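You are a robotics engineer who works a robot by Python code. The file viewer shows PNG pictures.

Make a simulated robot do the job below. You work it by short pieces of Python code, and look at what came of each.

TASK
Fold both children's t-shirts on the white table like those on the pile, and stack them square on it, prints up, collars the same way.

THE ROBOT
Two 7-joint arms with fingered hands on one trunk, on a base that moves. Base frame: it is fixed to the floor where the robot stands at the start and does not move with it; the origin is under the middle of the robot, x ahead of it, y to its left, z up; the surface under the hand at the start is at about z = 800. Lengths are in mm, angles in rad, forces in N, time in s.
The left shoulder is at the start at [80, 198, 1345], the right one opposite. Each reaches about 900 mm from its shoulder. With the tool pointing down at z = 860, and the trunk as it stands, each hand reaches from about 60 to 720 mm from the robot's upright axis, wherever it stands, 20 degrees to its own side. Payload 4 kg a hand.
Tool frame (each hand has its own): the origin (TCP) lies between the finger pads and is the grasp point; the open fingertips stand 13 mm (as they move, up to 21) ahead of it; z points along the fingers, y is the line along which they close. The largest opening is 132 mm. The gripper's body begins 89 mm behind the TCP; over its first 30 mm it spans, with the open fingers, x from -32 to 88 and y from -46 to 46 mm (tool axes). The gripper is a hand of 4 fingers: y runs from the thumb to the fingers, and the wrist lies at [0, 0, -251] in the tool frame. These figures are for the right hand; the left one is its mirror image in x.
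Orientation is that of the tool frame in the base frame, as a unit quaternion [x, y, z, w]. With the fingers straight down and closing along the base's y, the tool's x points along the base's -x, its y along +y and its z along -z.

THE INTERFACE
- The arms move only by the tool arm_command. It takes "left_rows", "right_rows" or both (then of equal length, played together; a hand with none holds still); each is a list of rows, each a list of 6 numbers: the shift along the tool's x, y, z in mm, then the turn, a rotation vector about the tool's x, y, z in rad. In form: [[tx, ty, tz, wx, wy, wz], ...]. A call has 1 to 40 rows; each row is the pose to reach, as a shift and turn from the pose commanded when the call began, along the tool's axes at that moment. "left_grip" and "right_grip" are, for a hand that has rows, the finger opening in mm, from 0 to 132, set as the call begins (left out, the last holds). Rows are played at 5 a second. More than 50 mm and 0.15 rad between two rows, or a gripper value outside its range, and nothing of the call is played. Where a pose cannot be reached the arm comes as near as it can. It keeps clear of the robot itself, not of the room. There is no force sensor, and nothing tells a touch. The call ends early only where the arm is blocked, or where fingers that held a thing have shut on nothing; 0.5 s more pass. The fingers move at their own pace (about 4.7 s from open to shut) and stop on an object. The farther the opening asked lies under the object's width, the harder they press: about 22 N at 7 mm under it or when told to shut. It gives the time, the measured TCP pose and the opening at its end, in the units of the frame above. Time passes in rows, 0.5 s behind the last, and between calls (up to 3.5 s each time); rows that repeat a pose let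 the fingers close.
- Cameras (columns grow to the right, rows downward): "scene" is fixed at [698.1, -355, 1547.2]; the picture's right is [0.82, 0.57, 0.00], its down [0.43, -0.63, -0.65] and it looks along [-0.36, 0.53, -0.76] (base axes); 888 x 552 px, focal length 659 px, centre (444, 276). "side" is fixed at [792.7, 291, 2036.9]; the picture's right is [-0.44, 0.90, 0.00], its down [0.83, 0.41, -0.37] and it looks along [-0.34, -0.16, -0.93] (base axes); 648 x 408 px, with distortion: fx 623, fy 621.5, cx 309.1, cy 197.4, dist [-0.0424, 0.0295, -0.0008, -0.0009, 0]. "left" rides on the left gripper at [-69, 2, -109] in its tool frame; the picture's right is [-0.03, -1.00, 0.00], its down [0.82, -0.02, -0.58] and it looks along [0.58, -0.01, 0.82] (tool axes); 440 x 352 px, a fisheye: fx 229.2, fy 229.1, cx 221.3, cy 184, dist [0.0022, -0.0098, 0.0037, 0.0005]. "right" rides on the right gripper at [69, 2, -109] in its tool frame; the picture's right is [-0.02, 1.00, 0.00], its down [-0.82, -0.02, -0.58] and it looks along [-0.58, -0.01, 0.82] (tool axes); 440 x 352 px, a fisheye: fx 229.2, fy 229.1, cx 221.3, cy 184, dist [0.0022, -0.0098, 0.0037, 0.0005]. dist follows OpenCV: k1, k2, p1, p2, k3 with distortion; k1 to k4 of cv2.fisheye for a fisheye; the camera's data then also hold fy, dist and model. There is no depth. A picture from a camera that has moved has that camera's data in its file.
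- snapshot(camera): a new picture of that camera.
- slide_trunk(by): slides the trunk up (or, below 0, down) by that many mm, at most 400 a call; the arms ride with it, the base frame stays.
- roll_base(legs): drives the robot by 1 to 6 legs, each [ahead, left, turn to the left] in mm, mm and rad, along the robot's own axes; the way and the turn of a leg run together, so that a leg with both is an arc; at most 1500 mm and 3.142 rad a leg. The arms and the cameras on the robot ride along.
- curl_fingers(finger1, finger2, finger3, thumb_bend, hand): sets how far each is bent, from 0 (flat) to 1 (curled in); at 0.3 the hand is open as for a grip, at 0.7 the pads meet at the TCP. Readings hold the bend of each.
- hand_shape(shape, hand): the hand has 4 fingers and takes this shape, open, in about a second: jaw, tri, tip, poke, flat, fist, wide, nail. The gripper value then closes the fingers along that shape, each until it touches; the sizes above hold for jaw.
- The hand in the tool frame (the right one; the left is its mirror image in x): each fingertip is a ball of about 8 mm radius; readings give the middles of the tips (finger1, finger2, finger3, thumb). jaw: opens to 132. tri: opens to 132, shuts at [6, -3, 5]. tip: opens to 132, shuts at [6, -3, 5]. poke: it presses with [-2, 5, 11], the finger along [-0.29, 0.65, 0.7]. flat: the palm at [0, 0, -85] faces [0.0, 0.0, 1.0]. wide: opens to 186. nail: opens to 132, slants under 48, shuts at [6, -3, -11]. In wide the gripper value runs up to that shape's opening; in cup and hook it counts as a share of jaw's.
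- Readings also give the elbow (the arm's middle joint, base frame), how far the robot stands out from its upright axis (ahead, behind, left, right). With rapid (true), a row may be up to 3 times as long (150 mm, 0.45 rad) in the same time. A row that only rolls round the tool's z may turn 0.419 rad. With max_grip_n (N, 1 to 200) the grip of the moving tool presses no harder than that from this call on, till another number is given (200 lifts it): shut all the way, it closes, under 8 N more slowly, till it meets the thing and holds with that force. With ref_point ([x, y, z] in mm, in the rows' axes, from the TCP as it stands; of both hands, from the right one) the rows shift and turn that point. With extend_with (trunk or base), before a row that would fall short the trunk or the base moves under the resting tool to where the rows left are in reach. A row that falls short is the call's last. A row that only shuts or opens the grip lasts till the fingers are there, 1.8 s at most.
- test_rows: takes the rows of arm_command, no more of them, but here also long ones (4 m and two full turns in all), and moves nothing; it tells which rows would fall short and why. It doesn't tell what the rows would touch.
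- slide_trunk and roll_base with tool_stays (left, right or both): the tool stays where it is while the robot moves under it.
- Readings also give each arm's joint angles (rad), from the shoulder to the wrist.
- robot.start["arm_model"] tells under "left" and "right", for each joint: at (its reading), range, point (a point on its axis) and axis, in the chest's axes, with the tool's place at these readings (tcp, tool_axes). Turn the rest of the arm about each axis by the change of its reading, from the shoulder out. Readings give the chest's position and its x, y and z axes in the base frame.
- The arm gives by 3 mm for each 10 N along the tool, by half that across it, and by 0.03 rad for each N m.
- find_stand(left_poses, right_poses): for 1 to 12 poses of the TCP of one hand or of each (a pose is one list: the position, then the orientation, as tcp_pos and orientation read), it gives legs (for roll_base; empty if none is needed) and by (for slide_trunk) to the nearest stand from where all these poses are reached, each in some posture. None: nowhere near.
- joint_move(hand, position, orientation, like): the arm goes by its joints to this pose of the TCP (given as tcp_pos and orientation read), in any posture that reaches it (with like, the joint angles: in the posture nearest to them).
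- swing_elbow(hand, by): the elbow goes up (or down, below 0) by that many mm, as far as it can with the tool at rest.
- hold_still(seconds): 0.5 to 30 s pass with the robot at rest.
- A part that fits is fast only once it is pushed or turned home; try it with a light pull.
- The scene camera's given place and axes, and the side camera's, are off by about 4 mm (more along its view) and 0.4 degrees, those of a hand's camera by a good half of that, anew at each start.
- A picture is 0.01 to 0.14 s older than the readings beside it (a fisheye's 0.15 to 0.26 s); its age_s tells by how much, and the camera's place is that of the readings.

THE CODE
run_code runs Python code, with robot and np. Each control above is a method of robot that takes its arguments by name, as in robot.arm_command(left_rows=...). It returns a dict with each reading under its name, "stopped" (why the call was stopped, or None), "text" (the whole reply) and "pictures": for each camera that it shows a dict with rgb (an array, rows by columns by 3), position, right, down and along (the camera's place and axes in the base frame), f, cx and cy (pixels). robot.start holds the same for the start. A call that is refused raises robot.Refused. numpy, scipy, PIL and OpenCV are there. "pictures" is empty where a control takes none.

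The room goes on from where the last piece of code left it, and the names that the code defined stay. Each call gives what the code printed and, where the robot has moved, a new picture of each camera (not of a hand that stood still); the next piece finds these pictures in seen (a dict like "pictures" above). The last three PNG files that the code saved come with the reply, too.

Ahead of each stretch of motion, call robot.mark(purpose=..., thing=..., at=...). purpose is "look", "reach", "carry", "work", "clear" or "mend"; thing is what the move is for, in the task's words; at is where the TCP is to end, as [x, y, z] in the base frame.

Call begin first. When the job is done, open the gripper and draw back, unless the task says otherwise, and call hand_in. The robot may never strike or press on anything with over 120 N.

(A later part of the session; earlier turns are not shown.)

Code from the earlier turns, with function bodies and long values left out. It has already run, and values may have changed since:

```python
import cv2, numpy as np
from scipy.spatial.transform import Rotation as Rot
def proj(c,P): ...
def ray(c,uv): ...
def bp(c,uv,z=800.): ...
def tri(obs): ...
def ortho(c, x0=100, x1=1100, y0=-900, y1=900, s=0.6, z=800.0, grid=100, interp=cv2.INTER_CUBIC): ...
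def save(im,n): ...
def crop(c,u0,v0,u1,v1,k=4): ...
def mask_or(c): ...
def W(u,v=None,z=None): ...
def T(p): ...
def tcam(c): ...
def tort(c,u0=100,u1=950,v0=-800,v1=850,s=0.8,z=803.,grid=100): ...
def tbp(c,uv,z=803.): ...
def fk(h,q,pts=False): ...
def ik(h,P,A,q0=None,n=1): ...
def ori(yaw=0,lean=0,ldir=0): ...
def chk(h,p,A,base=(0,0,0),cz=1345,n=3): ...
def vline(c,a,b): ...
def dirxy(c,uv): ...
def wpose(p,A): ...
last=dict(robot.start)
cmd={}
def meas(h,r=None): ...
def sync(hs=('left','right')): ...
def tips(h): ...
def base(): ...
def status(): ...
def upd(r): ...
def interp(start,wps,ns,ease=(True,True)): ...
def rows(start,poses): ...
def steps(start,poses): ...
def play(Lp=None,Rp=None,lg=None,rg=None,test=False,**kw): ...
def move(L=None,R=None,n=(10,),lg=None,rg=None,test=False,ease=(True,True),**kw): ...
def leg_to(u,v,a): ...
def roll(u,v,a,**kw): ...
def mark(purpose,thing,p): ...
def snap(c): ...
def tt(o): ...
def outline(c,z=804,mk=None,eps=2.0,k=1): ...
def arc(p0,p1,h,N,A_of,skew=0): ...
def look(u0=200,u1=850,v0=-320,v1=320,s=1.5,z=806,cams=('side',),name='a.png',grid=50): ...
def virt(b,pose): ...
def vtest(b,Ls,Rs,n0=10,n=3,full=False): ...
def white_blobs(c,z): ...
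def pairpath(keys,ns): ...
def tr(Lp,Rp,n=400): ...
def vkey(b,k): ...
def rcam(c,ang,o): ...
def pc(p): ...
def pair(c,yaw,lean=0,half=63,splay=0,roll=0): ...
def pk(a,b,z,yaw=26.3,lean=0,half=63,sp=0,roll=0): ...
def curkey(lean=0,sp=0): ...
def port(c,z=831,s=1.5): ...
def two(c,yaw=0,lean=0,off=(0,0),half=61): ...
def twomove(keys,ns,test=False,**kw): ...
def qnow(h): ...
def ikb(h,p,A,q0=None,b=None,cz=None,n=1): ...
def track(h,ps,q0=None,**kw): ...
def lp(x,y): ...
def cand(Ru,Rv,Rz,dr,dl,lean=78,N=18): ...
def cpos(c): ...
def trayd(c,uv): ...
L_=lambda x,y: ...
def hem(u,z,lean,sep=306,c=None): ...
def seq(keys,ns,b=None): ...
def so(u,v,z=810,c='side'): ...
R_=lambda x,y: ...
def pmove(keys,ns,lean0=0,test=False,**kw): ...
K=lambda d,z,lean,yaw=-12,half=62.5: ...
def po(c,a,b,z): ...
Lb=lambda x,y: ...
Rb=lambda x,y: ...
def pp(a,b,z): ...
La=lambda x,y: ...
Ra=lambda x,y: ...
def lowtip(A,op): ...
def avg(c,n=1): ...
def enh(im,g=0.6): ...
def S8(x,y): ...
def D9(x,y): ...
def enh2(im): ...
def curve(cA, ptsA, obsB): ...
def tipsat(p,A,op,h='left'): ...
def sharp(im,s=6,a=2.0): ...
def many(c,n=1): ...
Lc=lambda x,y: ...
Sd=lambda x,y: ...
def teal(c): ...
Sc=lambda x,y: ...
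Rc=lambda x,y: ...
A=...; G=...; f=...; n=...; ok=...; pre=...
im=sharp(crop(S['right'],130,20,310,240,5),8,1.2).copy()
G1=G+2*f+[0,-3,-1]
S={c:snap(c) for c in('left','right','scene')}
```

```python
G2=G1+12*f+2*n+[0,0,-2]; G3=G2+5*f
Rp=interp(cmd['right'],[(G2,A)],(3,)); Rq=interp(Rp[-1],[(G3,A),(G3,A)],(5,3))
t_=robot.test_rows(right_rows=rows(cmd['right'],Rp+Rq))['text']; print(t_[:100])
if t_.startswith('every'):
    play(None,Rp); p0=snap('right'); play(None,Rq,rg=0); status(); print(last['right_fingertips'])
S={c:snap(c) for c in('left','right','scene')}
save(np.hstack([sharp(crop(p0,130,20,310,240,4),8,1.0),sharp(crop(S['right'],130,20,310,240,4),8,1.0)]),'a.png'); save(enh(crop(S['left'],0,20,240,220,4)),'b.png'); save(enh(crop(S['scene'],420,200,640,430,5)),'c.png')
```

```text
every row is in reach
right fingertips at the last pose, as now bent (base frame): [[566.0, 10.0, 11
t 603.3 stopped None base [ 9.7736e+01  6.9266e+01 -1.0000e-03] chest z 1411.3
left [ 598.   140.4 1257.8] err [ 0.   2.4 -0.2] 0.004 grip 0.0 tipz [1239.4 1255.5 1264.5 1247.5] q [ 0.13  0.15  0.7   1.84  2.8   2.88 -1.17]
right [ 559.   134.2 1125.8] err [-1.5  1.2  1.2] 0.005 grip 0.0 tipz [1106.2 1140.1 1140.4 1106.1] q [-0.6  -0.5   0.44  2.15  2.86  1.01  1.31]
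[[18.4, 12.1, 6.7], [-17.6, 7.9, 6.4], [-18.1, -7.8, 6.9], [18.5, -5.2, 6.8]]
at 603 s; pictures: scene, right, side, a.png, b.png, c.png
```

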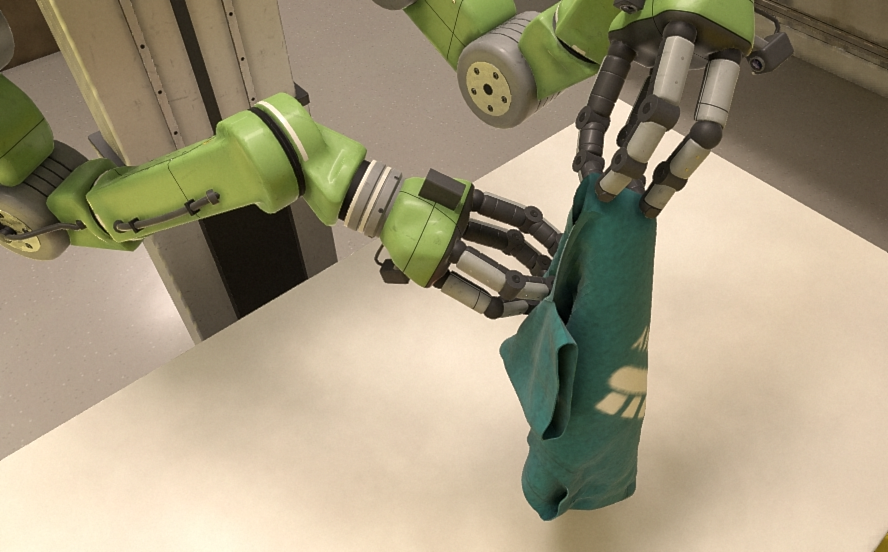

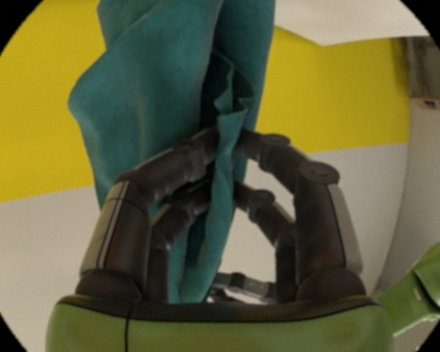

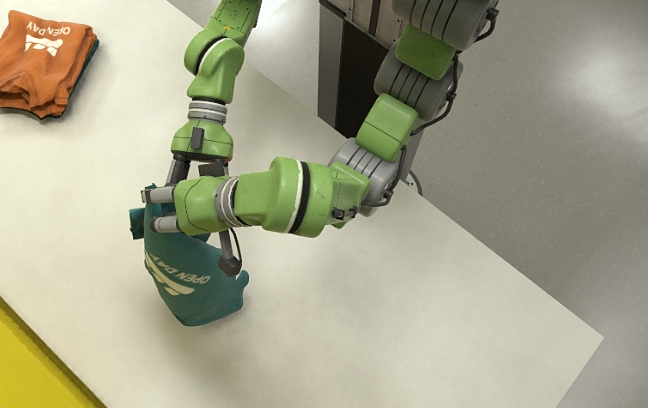

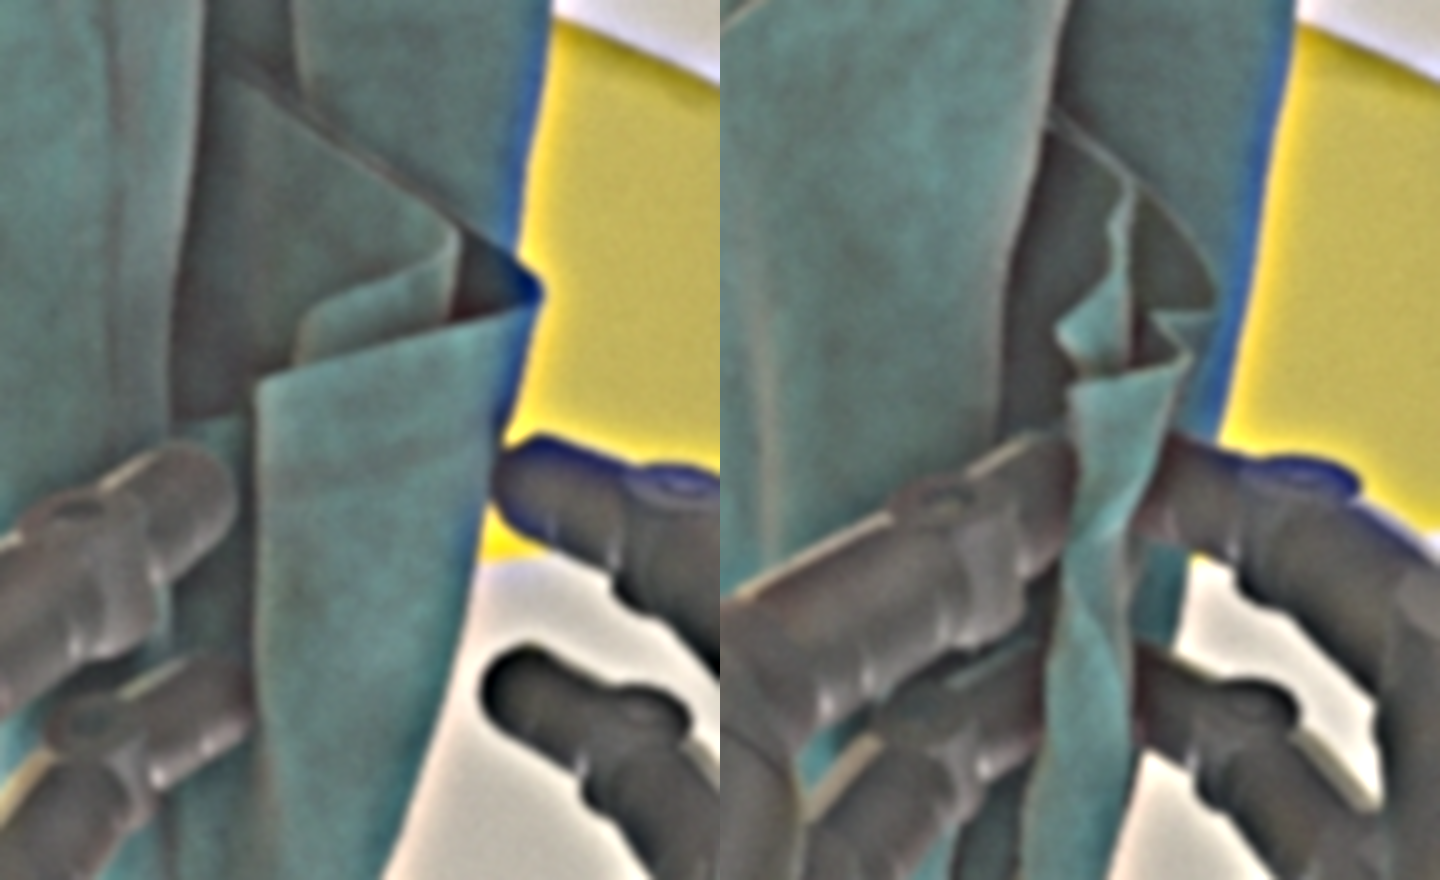

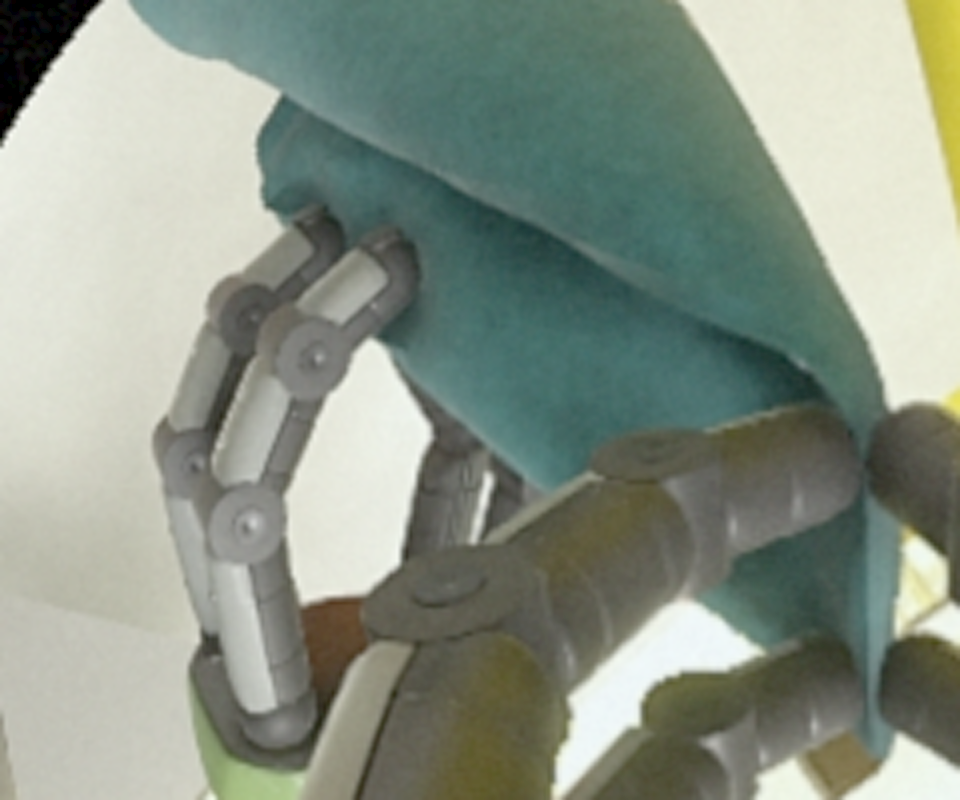

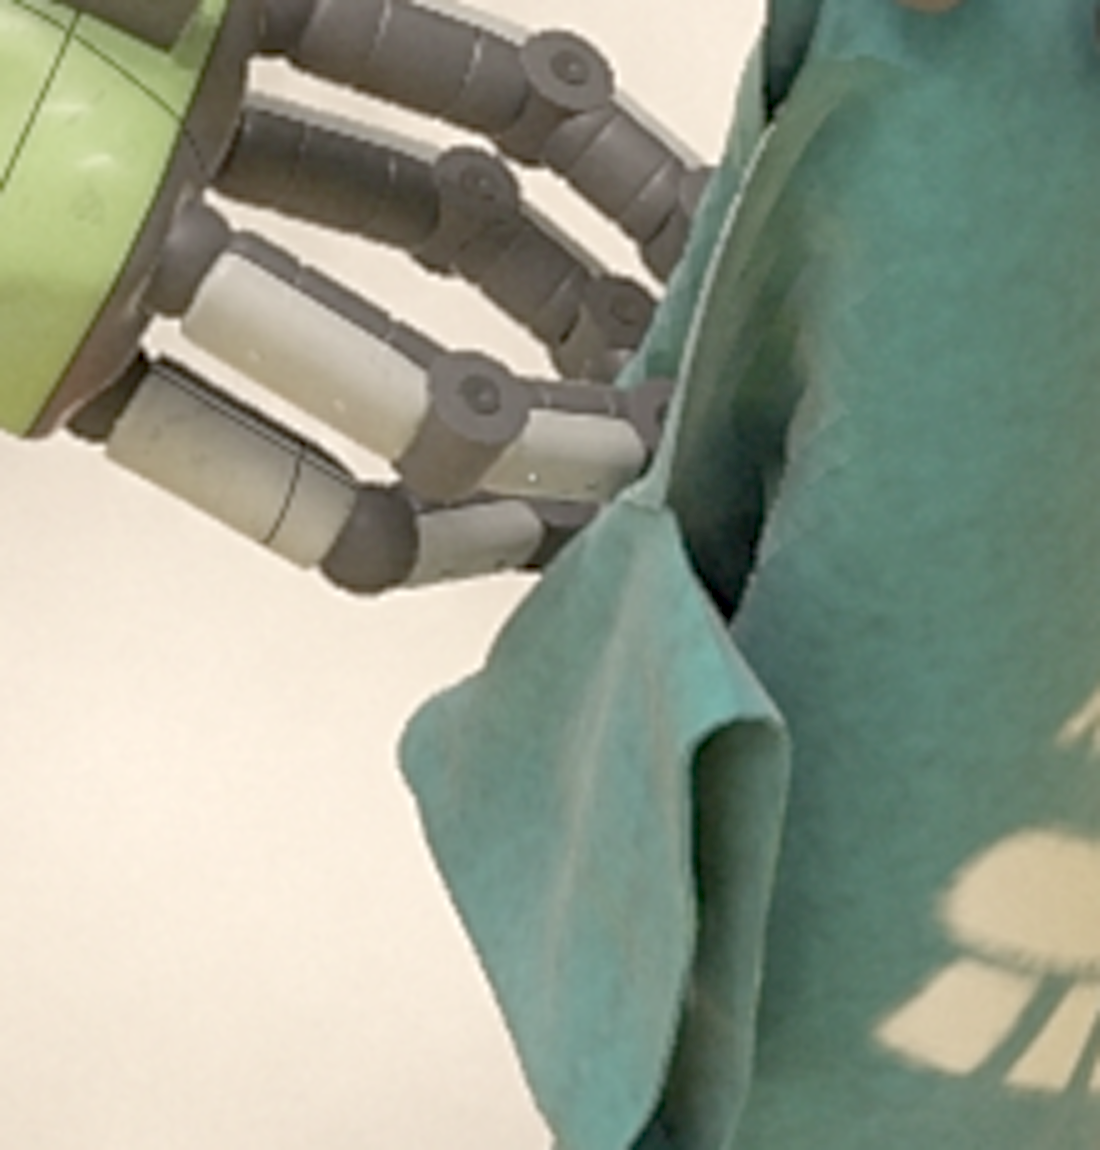

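```python
def rollz(A,deg): return A@Rot.from_euler('z',deg,degrees=True).as_matrix()
L1=[((612,92,1240),cmd['left'][1])]; R1=[((550,128,1135),ori(28-90-35,68,28))]
Lp=interp(cmd['left'],L1,(6,)); Rp=interp(cmd['right'],R1,(6,))
L2=[((590,150,1280),ori(-20,50,-58)),((500,290,1230),ori(10,52,-35)),((440,260,1080),ori(45,60,-28))]
R2=[((548,118,1140),ori(-100,68,26)),((545,50,1210),ori(-112,60,15)),((540,-20,1340),ori(-120,56,5))]
Lq=interp(Lp[-1],L2,(5,7,9)); Rq=interp(Rp[-1],R2,(5,7,9))
print(tr(Lp+Lq,Rp+Rq),steps(cmd['left'],Lp+Lq),steps(cmd['right'],Rp+Rq))
for h,ps in(('left',Lp+Lq),('right',Rp+Rq)):
    o=track(h,ps); print(h,round(max(x[0] for x in o),1),o[5][1].round(2),o[-1][1].round(2),(fk(h,o[-1][1],True)[2]+[base()[0],base()[1],1415]).round()[3:6].tolist())
```

```text
left hand would fall short: row 20, 21, 22, 23, 24, 25, 26, 27 (row 20: joint 5, 6 at its end (1 is at the shoulder); short by 21.0 mm and 0.087 rad (np.float64(31.53565620674034), 0.0834709267531034) (np.float64(21.08841101446004), 0.14957989833864124)
left 61.2 [-0.    0.29  0.41  1.99  2.86  2.69 -0.97] [ 0.94 -0.44  0.16  2.57  2.86  2.86 -0.93] [[127.0, 198.0, 1092.0], [184.0, 277.0, 1128.0], [277.0, 404.0, 1263.0]]
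right 0.0 [-0.72 -0.49  0.43  2.2   2.57  1.15  2.1 ] [-0.53 -0.66  1.55  1.93  1.86  2.39  1.41] [[221.0, -103.0, 1205.0], [277.0, -70.0, 1287.0], [333.0, -38.0, 1484.0]]
at 603 s; pictures: scene, side
```

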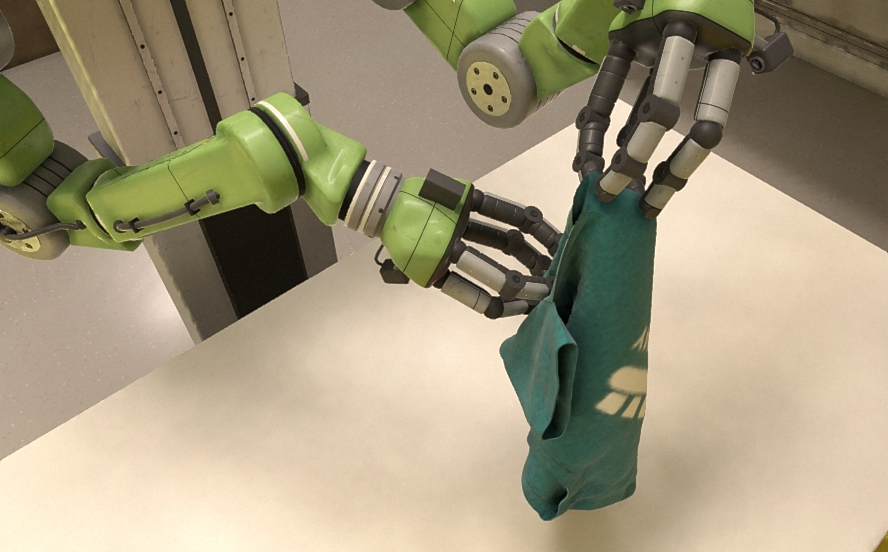

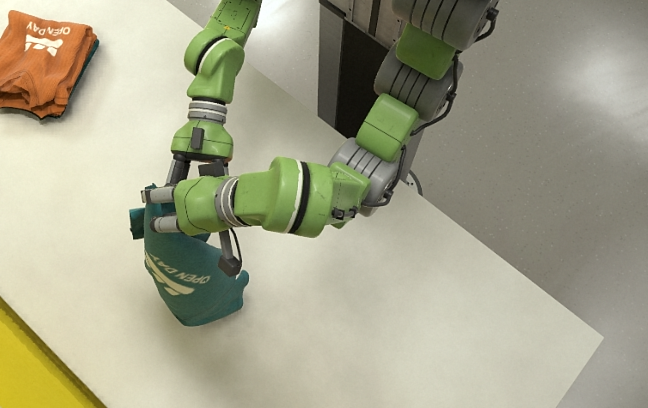

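```python
L2=[((592,150,1280),ori(-15,50,-50)),((520,250,1220),ori(20,52,-12)),((450,215,1070),ori(55,55,0))]
R2=[((548,118,1140),ori(-102,68,26)),((545,55,1210),ori(-125,60,15)),((540,-15,1340),ori(-155,56,5))]
ns=(5,8,9)
Lq=interp(Lp[-1],L2,ns); Rq=interp(Rp[-1],R2,ns)
Rp=interp(cmd['right'],R1,(7,)); Lp=interp(cmd['left'],L1,(7,))
t_=tr(Lp+Lq,Rp+Rq); print(t_,steps(cmd['left'],Lp+Lq),steps(cmd['right'],Rp+Rq))
for h,ps in(('left',Lp+Lq),('right',Rp+Rq)):
    o=track(h,ps); print(h,round(max(x[0] for x in o),1),o[6][1].round(2),o[-1][1].round(2),(fk(h,o[-1][1],True)[2]+[base()[0],base()[1],1415]).round()[3:6].tolist())
```

```text
every row is in reach (np.float64(24.547401657320762), 0.09093272717749314) (np.float64(21.20486592670406), 0.1304879400036659)
left 0.0 [-0.    0.29  0.41  1.99  2.86  2.69 -0.97] [-0.66 -1.    0.32  2.52  2.19  1.27  1.34] [[3.0, 400.0, 1171.0], [86.0, 337.0, 1162.0], [244.0, 215.0, 1218.0]]
right 0.0 [-0.72 -0.49  0.43  2.2   2.57  1.15  2.1 ] [-0.55 -0.56  1.48  1.95  1.77  2.48  1.95] [[234.0, -94.0, 1200.0], [285.0, -62.0, 1284.0], [333.0, -33.0, 1484.0]]
at 603 s; pictures: scene, side
```

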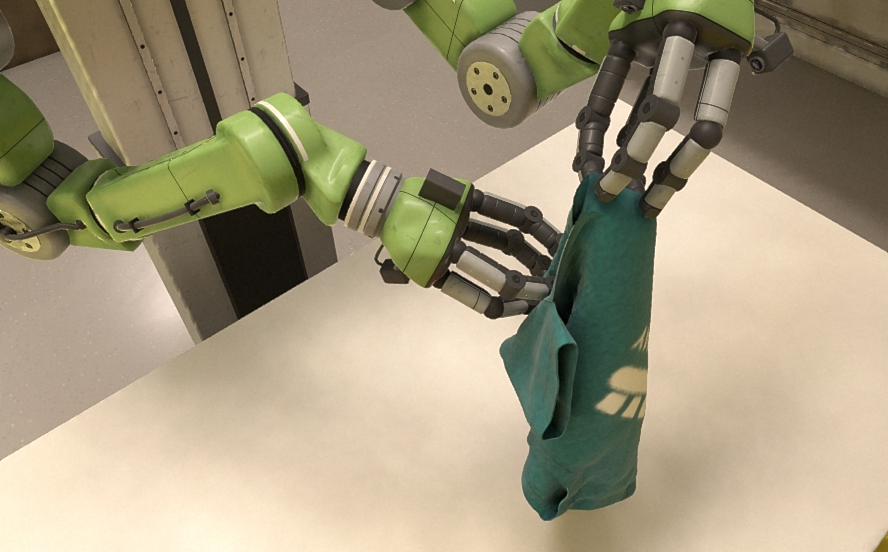

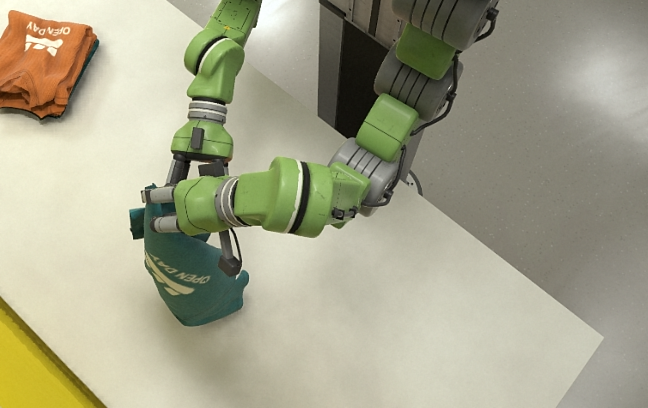

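```python
L2[2]=((490,195,1050),ori(52,55,-6))
Lq=[Lp[-1]]+interp(Lp[-1],L2,ns); Rq=[Rp[-1]]+interp(Rp[-1],R2,ns)
t_=tr(Lp+Lq,Rp+Rq); print(t_)
if 'short' not in t_:
    mark('work','teal t-shirt, lift it by its hem corner',R2[-1][0])
    r=play(Lp,Rp); print(r['stopped']); p0=snap('scene')
    if not r['stopped']: play(Lq,Rq,lg=34)
    status(); print(last['right_fingertips'])
```

```text
every row is in reach
None
t 611.0 stopped None base [ 9.7736e+01  6.9266e+01 -1.0000e-03] chest z 1410.6
left [ 489.4  196.8 1050.3] err [-0.6  1.8  0.3] 0.004 grip 35.0 tipz [1024.3 1049.2 1070.8 1045.7] q [-0.44 -0.76  0.16  2.49  2.5   1.16  1.08]
right [ 537.5  -12.3 1341.6] err [-2.5  2.7  1.6] 0.008 grip 0.0 tipz [1342.2 1349.3 1337.1 1329.3] q [-0.55 -0.59  1.52  1.93  1.78  2.45  1.97]
[[17.7, 11.6, 5.9], [-17.6, 7.9, 6.4], [-18.1, -8.3, 6.0], [16.5, -4.5, 7.1]]
at 611 s; pictures: scene, right, left, side
```

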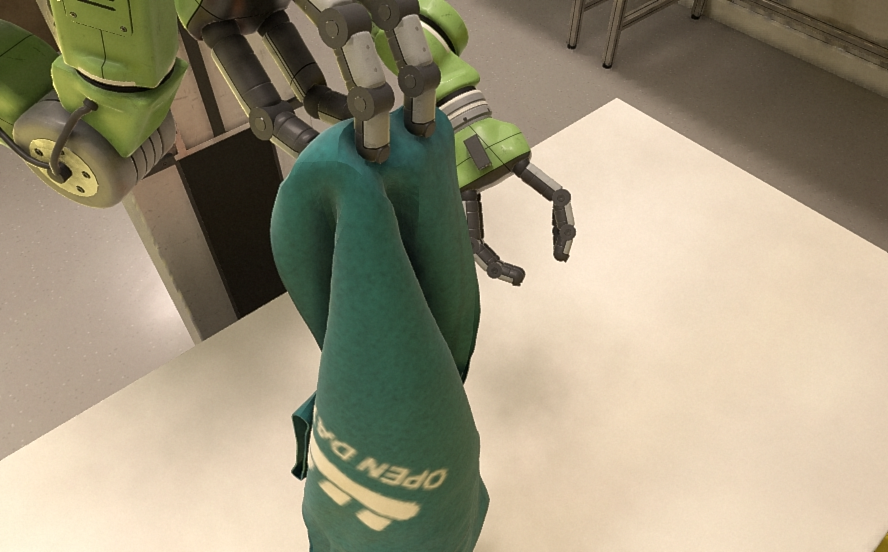

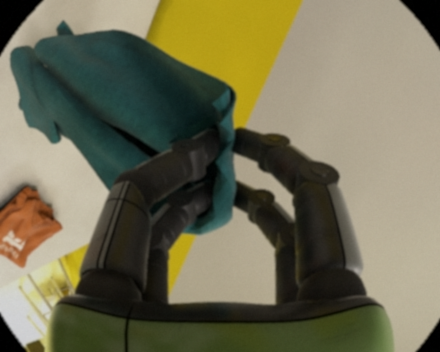

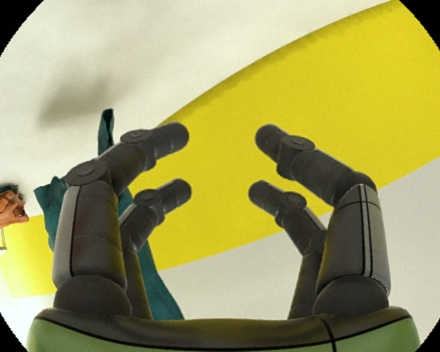

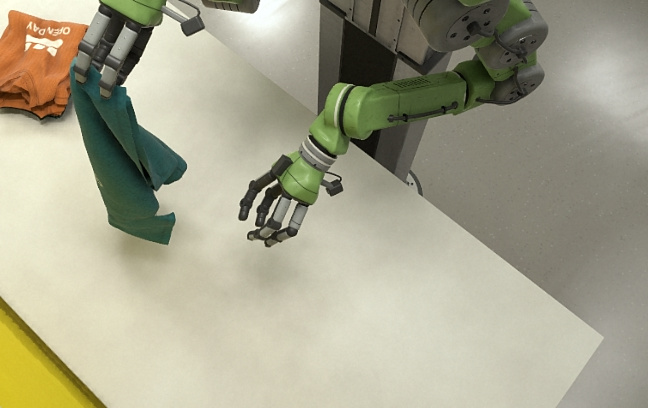

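```python
S={c:snap(c) for c in('left','side','right','scene')}
save(enh(crop(S['scene'],150,40,650,552,2.6)),'a.png'); save(enh(np.hstack([crop(S['left'],0,0,440,352,2),crop(S['right'],0,0,440,352,2)])),'b.png'); save(enh(crop(S['side'],0,60,260,300,4)),'c.png')
```

```text
at 613 s; pictures: a.png, b.png, c.png
```

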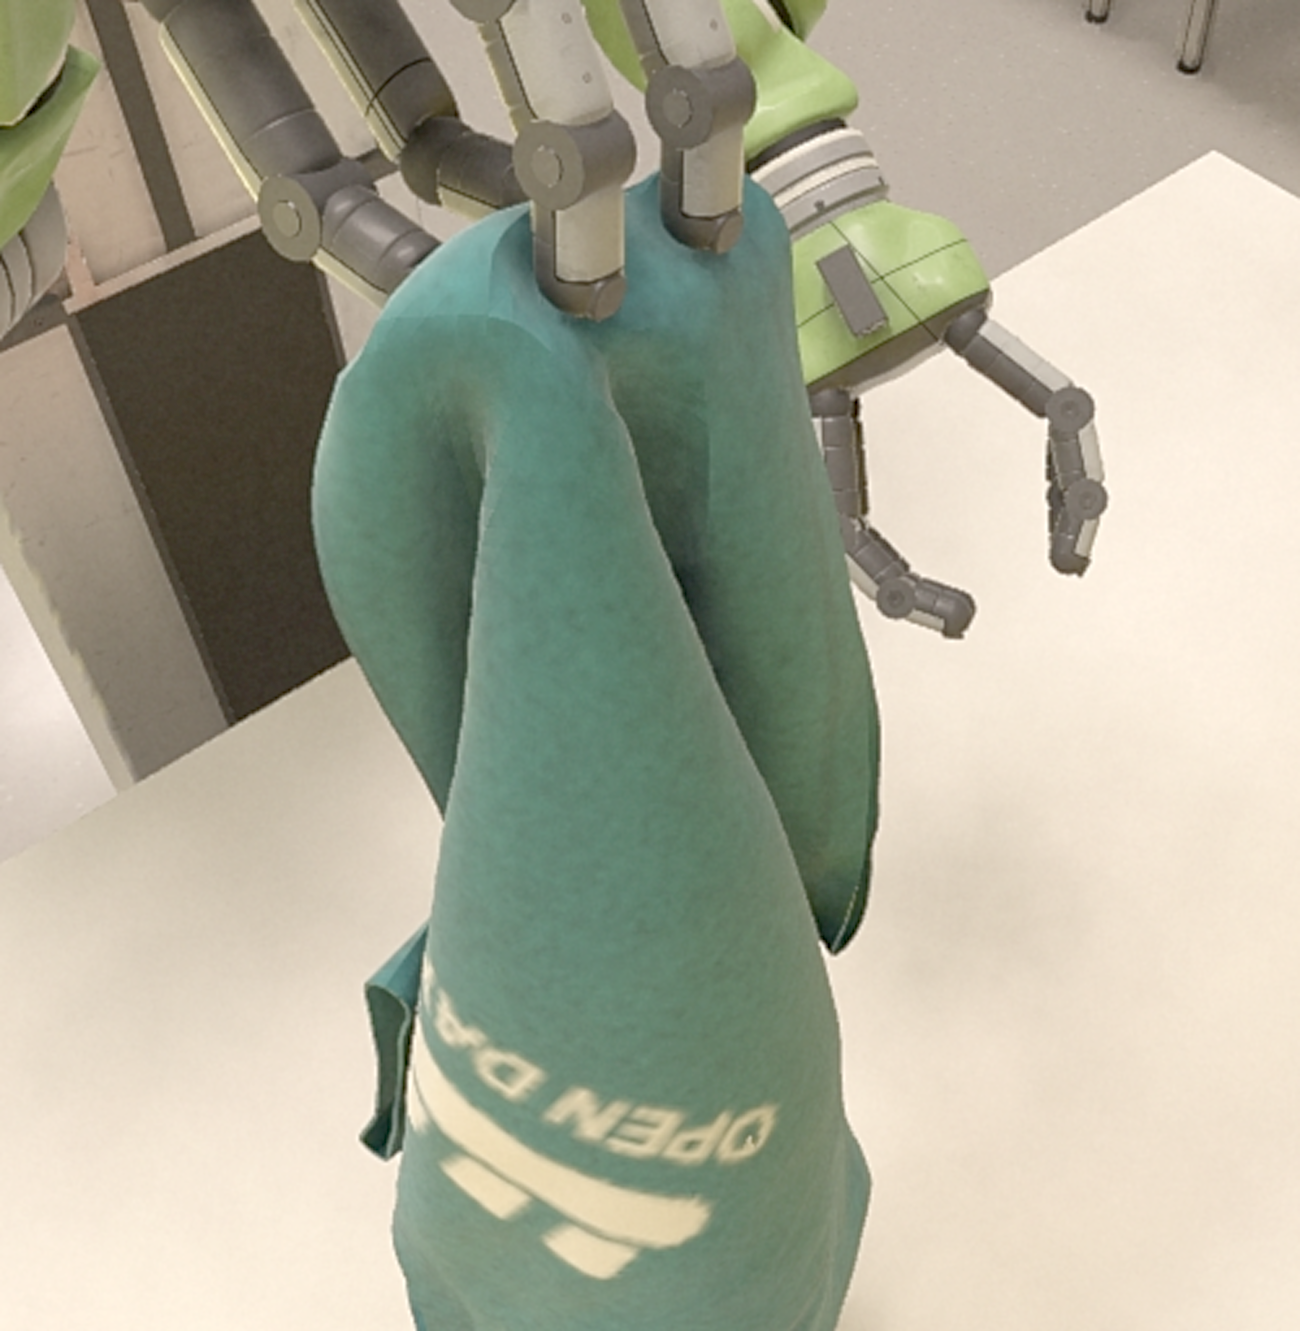

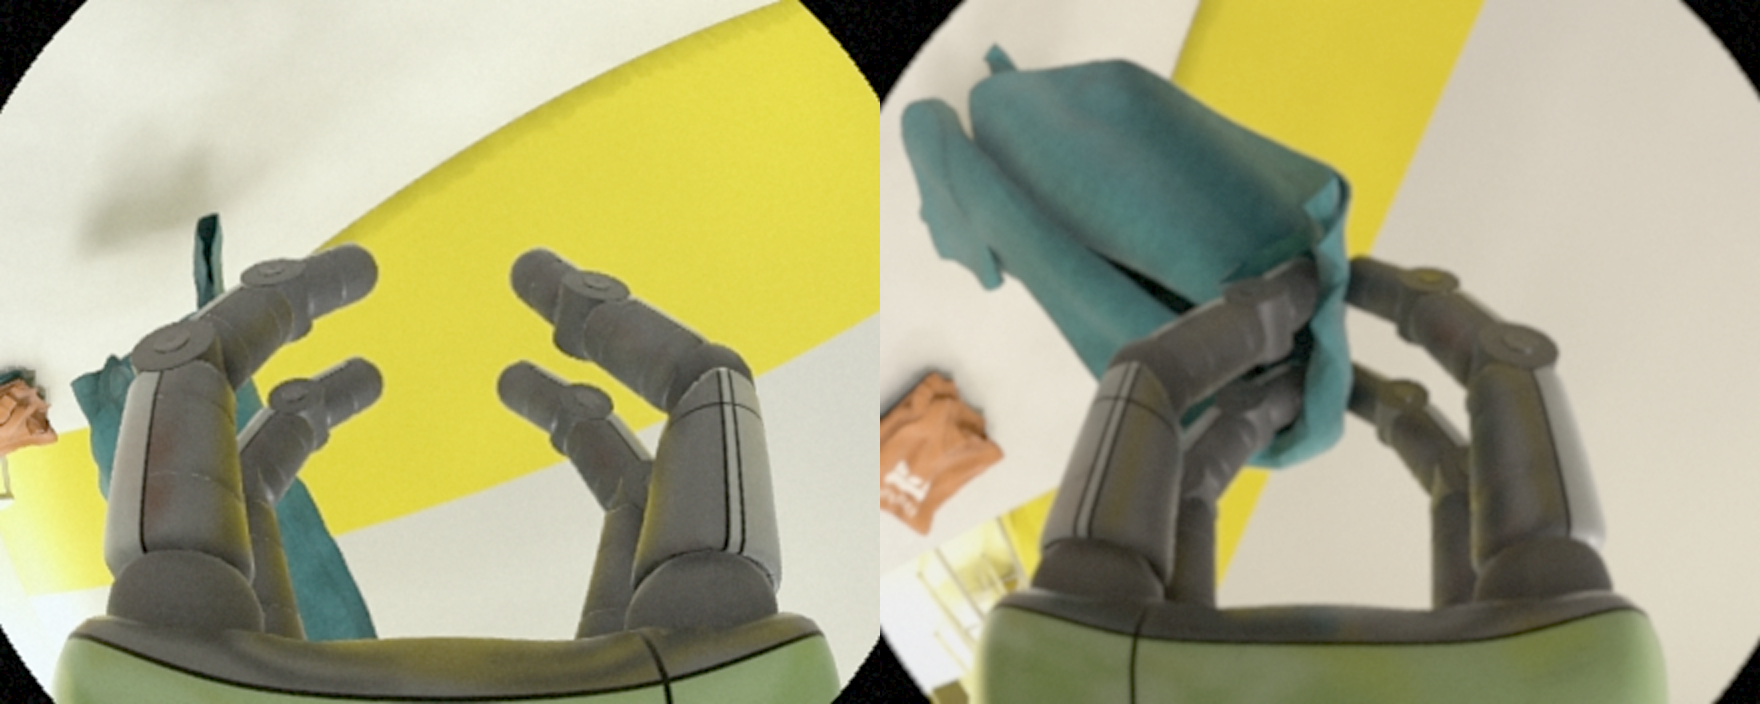

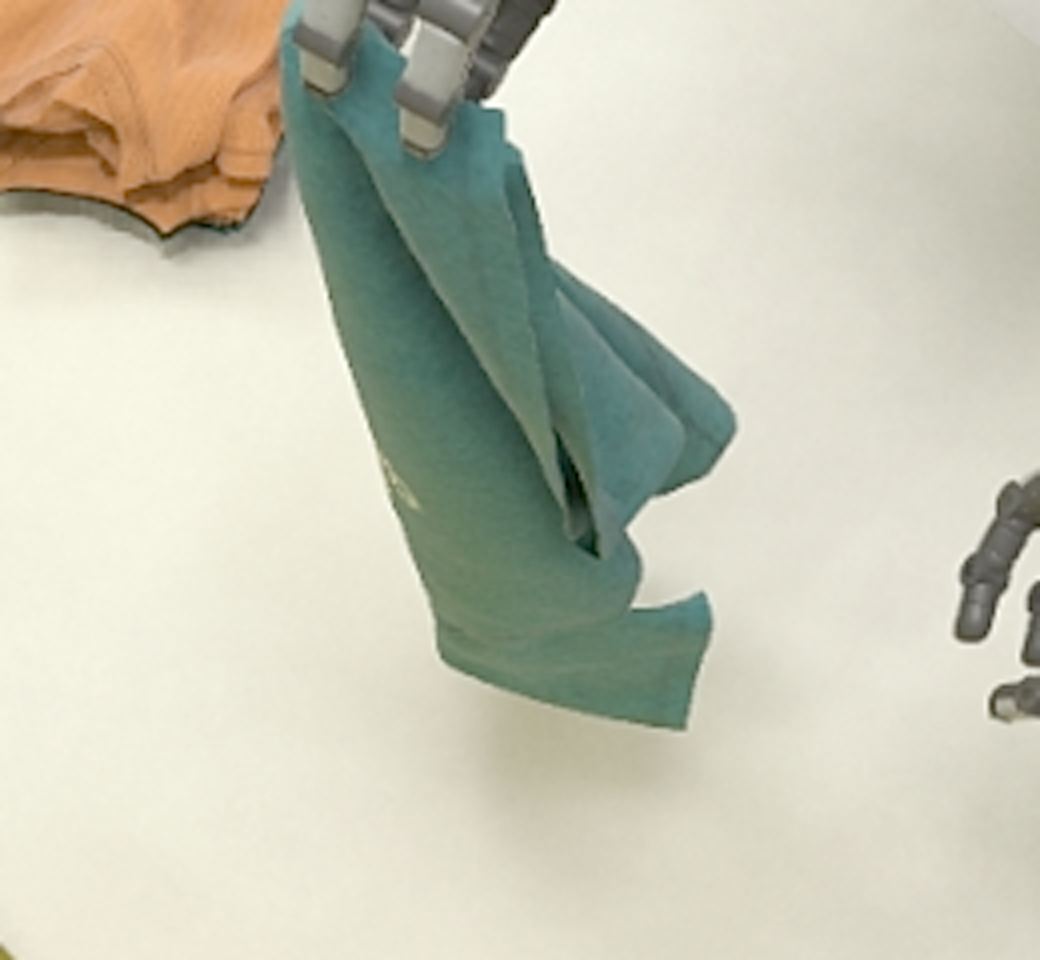

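```python
S={c:snap(c) for c in('left','side','right','scene')}
Sc=lambda x,y:(S['scene'],(150+(x+.5)/2.6-.5,40+(y+.5)/2.6-.5)); Sd=lambda x,y:(S['side'],((x+.5)/4-.5,60+(y+.5)/4-.5))
Rc=lambda x,y:(S['right'],((x-880+.5)/2-.5,(y+.5)/2-.5)); Lc=lambda x,y:(S['left'],((x+.5)/2-.5,(y+.5)/2-.5))
print('corner',tt([Sc(835,952),Sd(598,555)]),tt([Sc(835,952),Sd(598,555),Rc(1120,62)]))
print('cuff low',tt([Sd(686,728),Lc(207,214)]),'O',tt([Sc(750,1130),Sd(400,490)]))
print('pleat tip',tt([Sd(685,440),Rc(972,95)]),'Y lobe',tt([Sd(735,420),Rc(905,115)]))
print(tips('right').round())
save(sharp(crop(S['scene'],430,230,510,420,7),7,1.5),'a.png'); save(sharp(crop(S['side'],100,80,200,215,10),8,1.5),'b.png'); save(sharp(crop(S['right'],0,10,250,200,5),6,1.2),'c.png')
```

```text
corner (array([ 575.8,   27.5, 1065.9]), [array([-1.7, -1.2]), array([-0.4,  0.9])]) (array([ 590.2,   33.8, 1100.4]), [array([ 18.1, -15.5]), array([-9.2,  1.6]), array([-13.7,   4.3])])
cuff low (array([585.1,  33.1, 870.3]), [array([-0.1, -0.5]), array([ 0.5, -0.5])]) O (array([ 613.8,  -39.7, 1098.6]), [array([-2.1, -1.6]), array([-0.5,  1. ])])
pleat tip (array([ 516.5,   13.1, 1069.6]), [array([-3.2, -0.5]), array([-1.9, -3.3])]) Y lobe (array([ 482.1,   -8.9, 1001.9]), [array([-2.8, -0.2]), array([-1.8, -2.4])])
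[[ 543.    9. 1342.]
 [ 551.  -25. 1349.]
 [ 543.  -32. 1337.]
 [ 537.    2. 1329.]]
at 613 s; pictures: a.png, b.png, c.png
```

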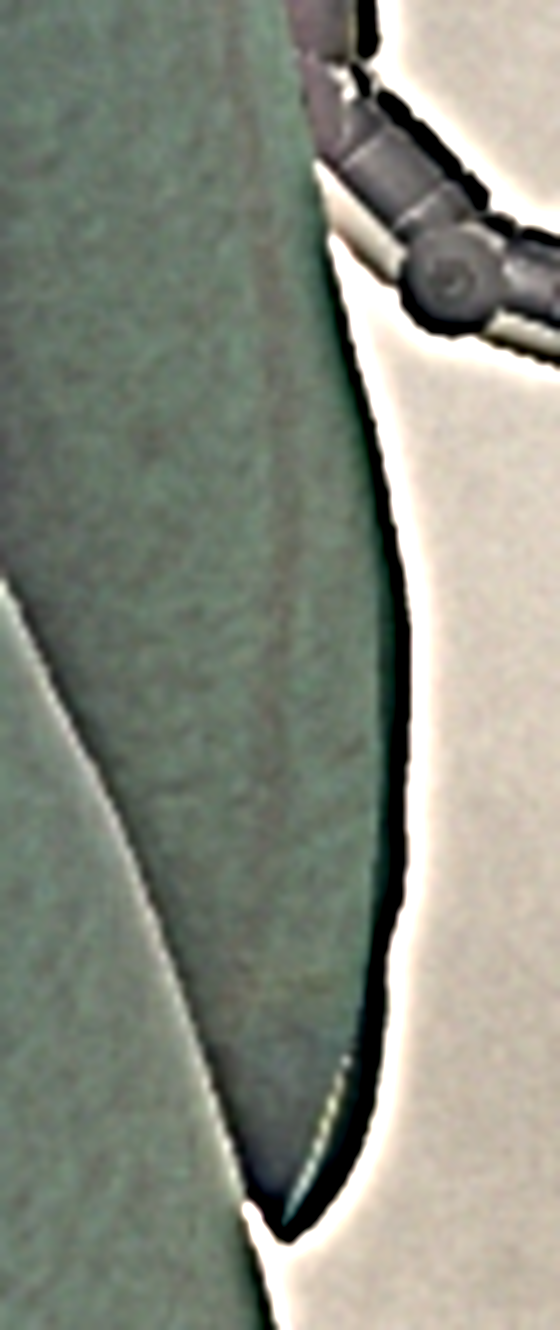

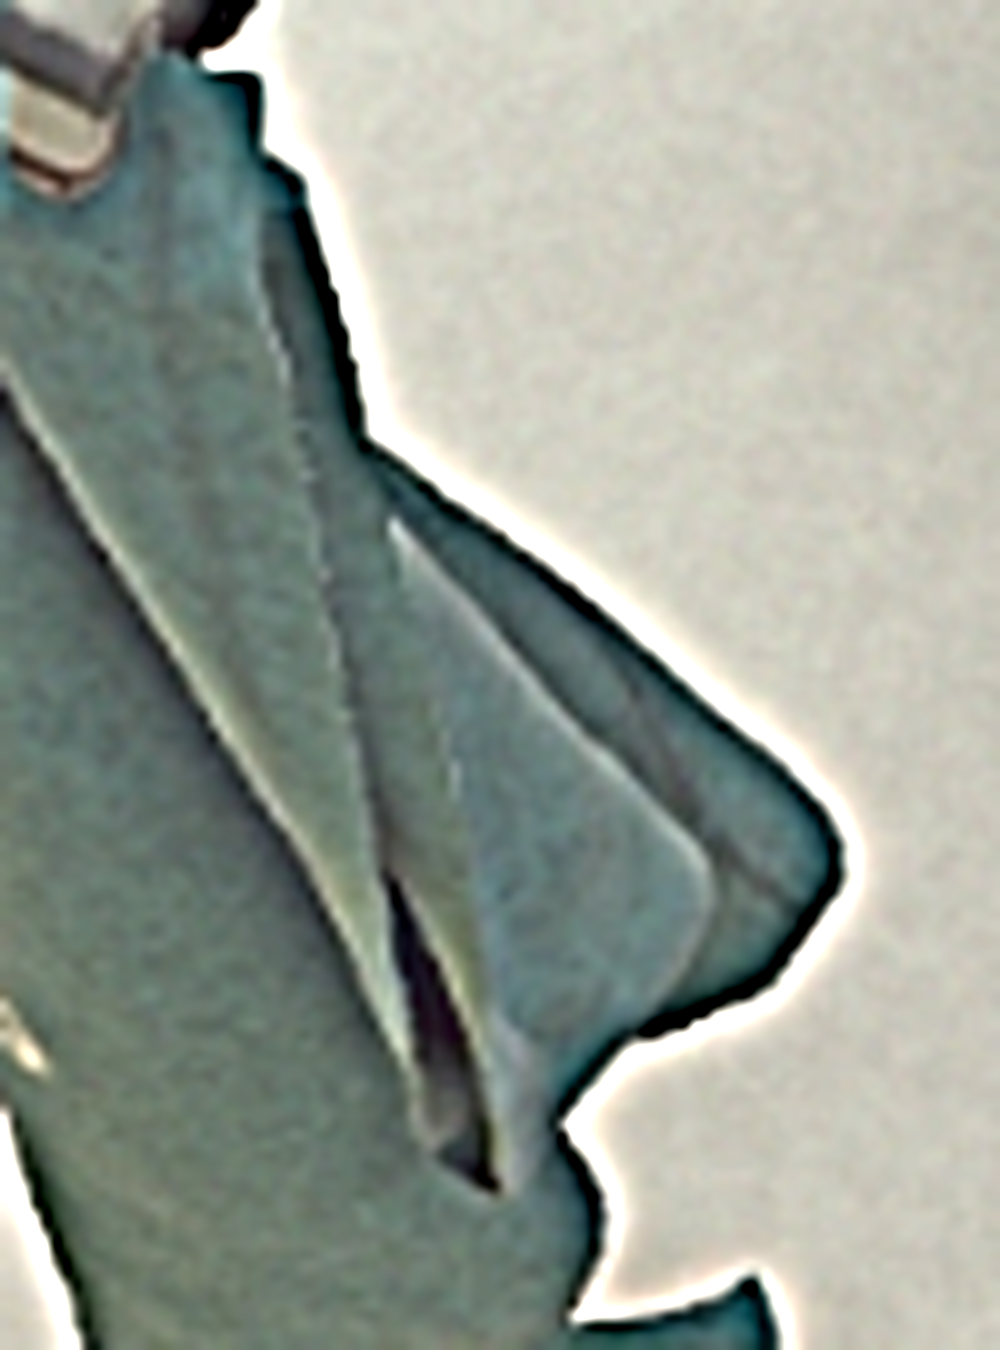

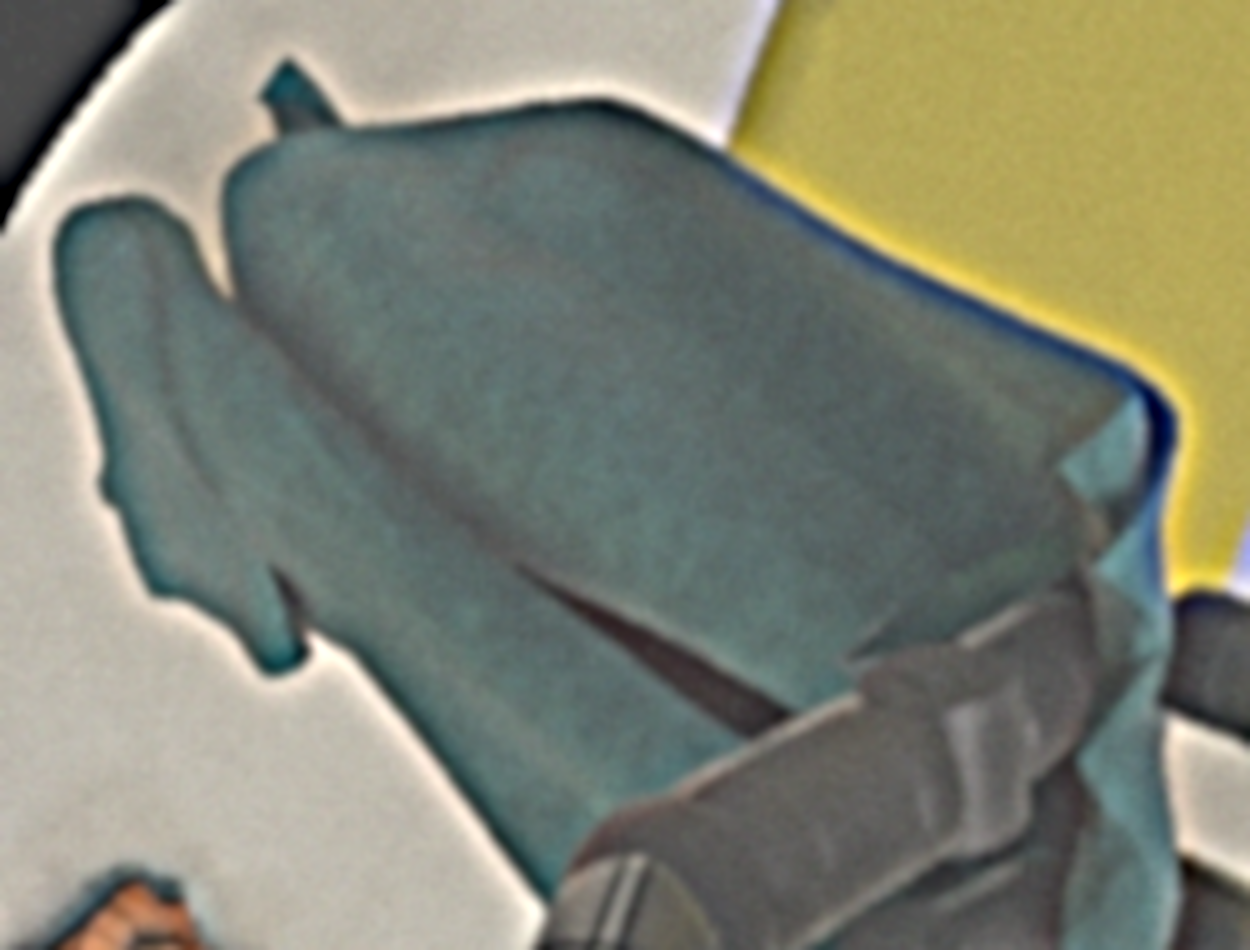

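```python
Rw=[((575,-105,1325),ori(-135,55,18)),((565,-105,1255),ori(-100,52,38)),((535,-60,1185),ori(-62,48,55))]
ns=(7,7,9)
Rp=interp(cmd['right'],Rw,ns)
for d,lean in((-35,62),(-42,60),(-30,64)):
    AL=ori(90+d,lean,d); G=np.array([505,-25,925.]); pre=G-105*AL[:,2]
    Lp=interp(cmd['left'],[(pre,AL)],(sum(ns),))
    print(d,pre.round(),tr(Lp+[(pre+50*AL[:,2],AL),(G,AL)],Rp+[Rp[-1]]*2),steps(cmd['right'],Rp))
for h,ps in(('left',Lp),('right',Rp)):
    o=track(h,ps); print(h,round(max(x[0] for x in o),1),o[-1][1].round(2),(fk(h,o[-1][1],True)[2]+[base()[0],base()[1],1411]).round()[3:6].tolist())
for w in [cmd['right']]+Rw: print(np.degrees(np.arctan2(w[1][1,0],w[1][0,0])).round(),w[1][:,0].round(2))
```

```text
-35 [429.  28. 974.] every row is in reach (np.float64(19.65863963394979), 0.08633869038484708)
-42 [437.  36. 978.] left hand would fall short: row 19, 20, 21, 22, 23, 24, 25 (row 19: joint 5 at its end (1 is at the shoulder); short by 6.0 mm and 0.035 rad (np.float64(19.65863963394979), 0.08633869038484708)
-30 [423.  22. 971.] every row is in reach (np.float64(19.65863963394979), 0.08633869038484708)
left 0.0 [-1.2  -0.59 -0.04  2.21  1.99  0.94  2.39] [[118.0, 420.0, 1115.0], [153.0, 329.0, 1080.0], [228.0, 135.0, 1082.0]]
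right 0.0 [ 0.32 -0.21  0.68  2.12  2.83  2.81  0.19] [[246.0, -152.0, 1114.0], [324.0, -178.0, 1177.0], [428.0, -213.0, 1354.0]]
107.0 [-0.27  0.92 -0.28]
124.0 [-0.52  0.77 -0.37]
157.0 [-0.78  0.33 -0.53]
-162.0 [-0.71 -0.23 -0.66]
at 613 s; pictures: scene, side
```

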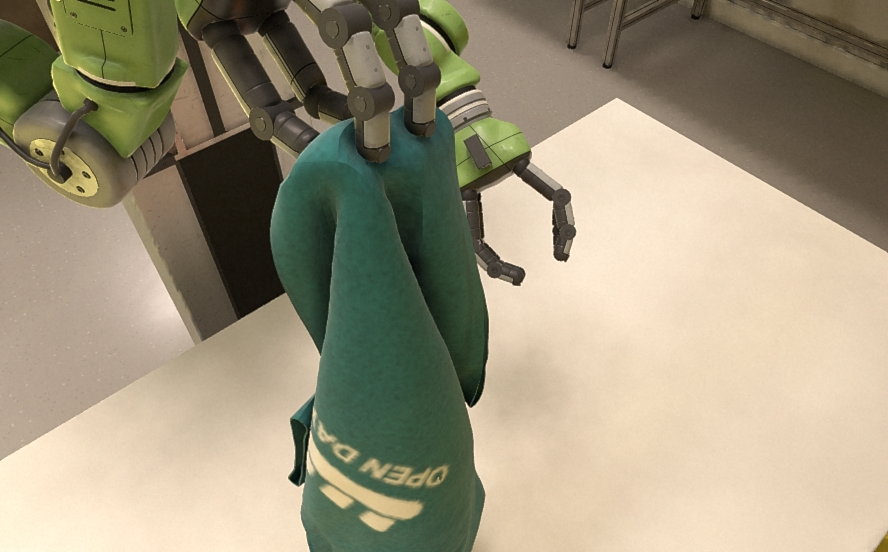

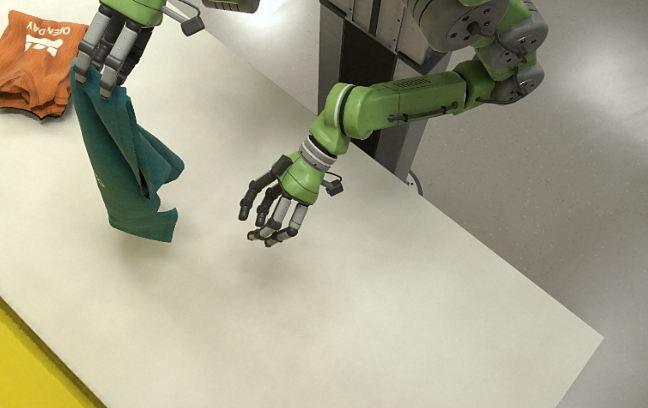

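```python
d,lean=-35,62; AL=ori(90+d,lean,d); pre=np.array([425,35,975.])
Lp=interp(cmd['left'],[(pre,AL)],(sum(ns),)); t_=tr(Lp,Rp); print(t_)
if 'short' not in t_:
    mark('reach','teal t-shirt, free hem corner',(505,-25,925))
    play(Lp,Rp); status()
```

```text
every row is in reach
t 618.0 stopped None base [ 9.7736e+01  6.9266e+01 -1.0000e-03] chest z 1407.5
left [424.1  36.8 975.5] err [-0.9  1.8  0.5] 0.004 grip 35.0 tipz [957.6 989.2 988.7 957.2] q [-1.   -0.77  0.17  2.17  2.34  0.72  2.09]
right [ 533.2  -58.2 1186.8] err [-1.8  1.8  1.8] 0.005 grip 0.0 tipz [1174.2 1196.8 1192.  1167.5] q [ 0.33 -0.25  0.77  2.06  2.83  2.8   0.18]
at 618 s; pictures: scene, right, left, side
```

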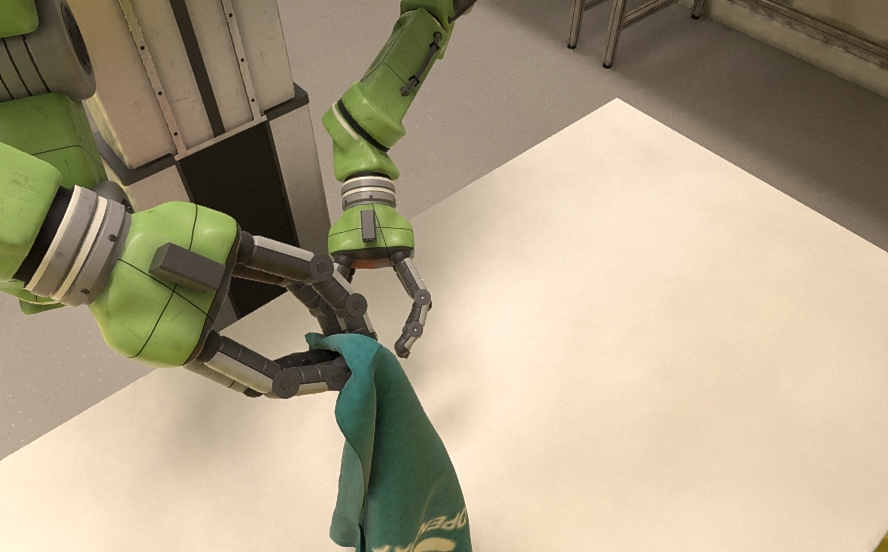

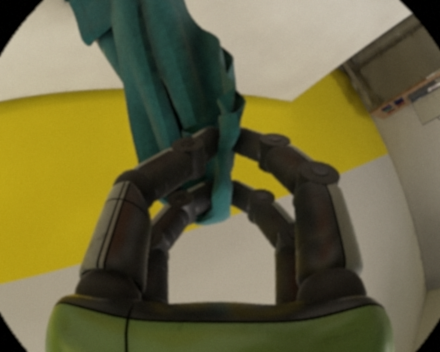

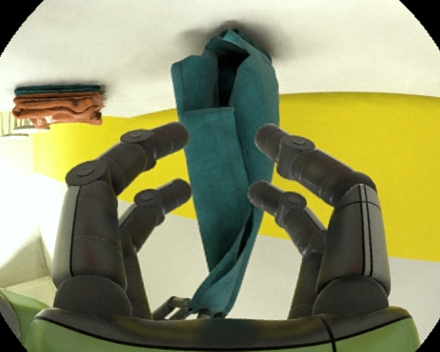

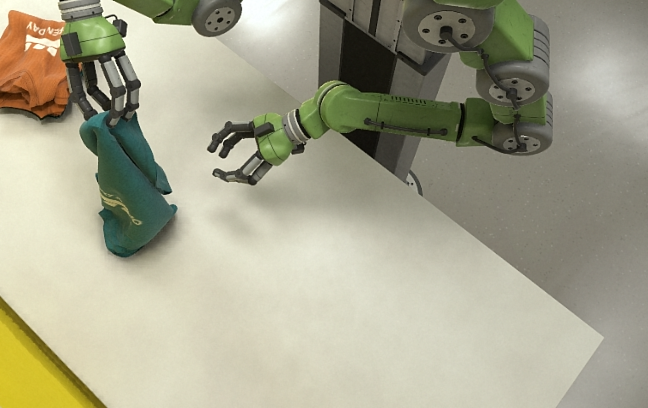

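```python
S={c:snap(c) for c in('left','side','right','scene')}
save(enh(crop(S['scene'],150,180,500,552,3.4)),'a.png'); save(enh(np.hstack([crop(S['left'],80,0,360,330,3),crop(S['right'],0,0,280,330,3)]),0.55),'b.png'); save(enh(crop(S['side'],40,80,240,260,5.5)),'c.png')
```

```text
at 619 s; pictures: a.png, b.png, c.png
```

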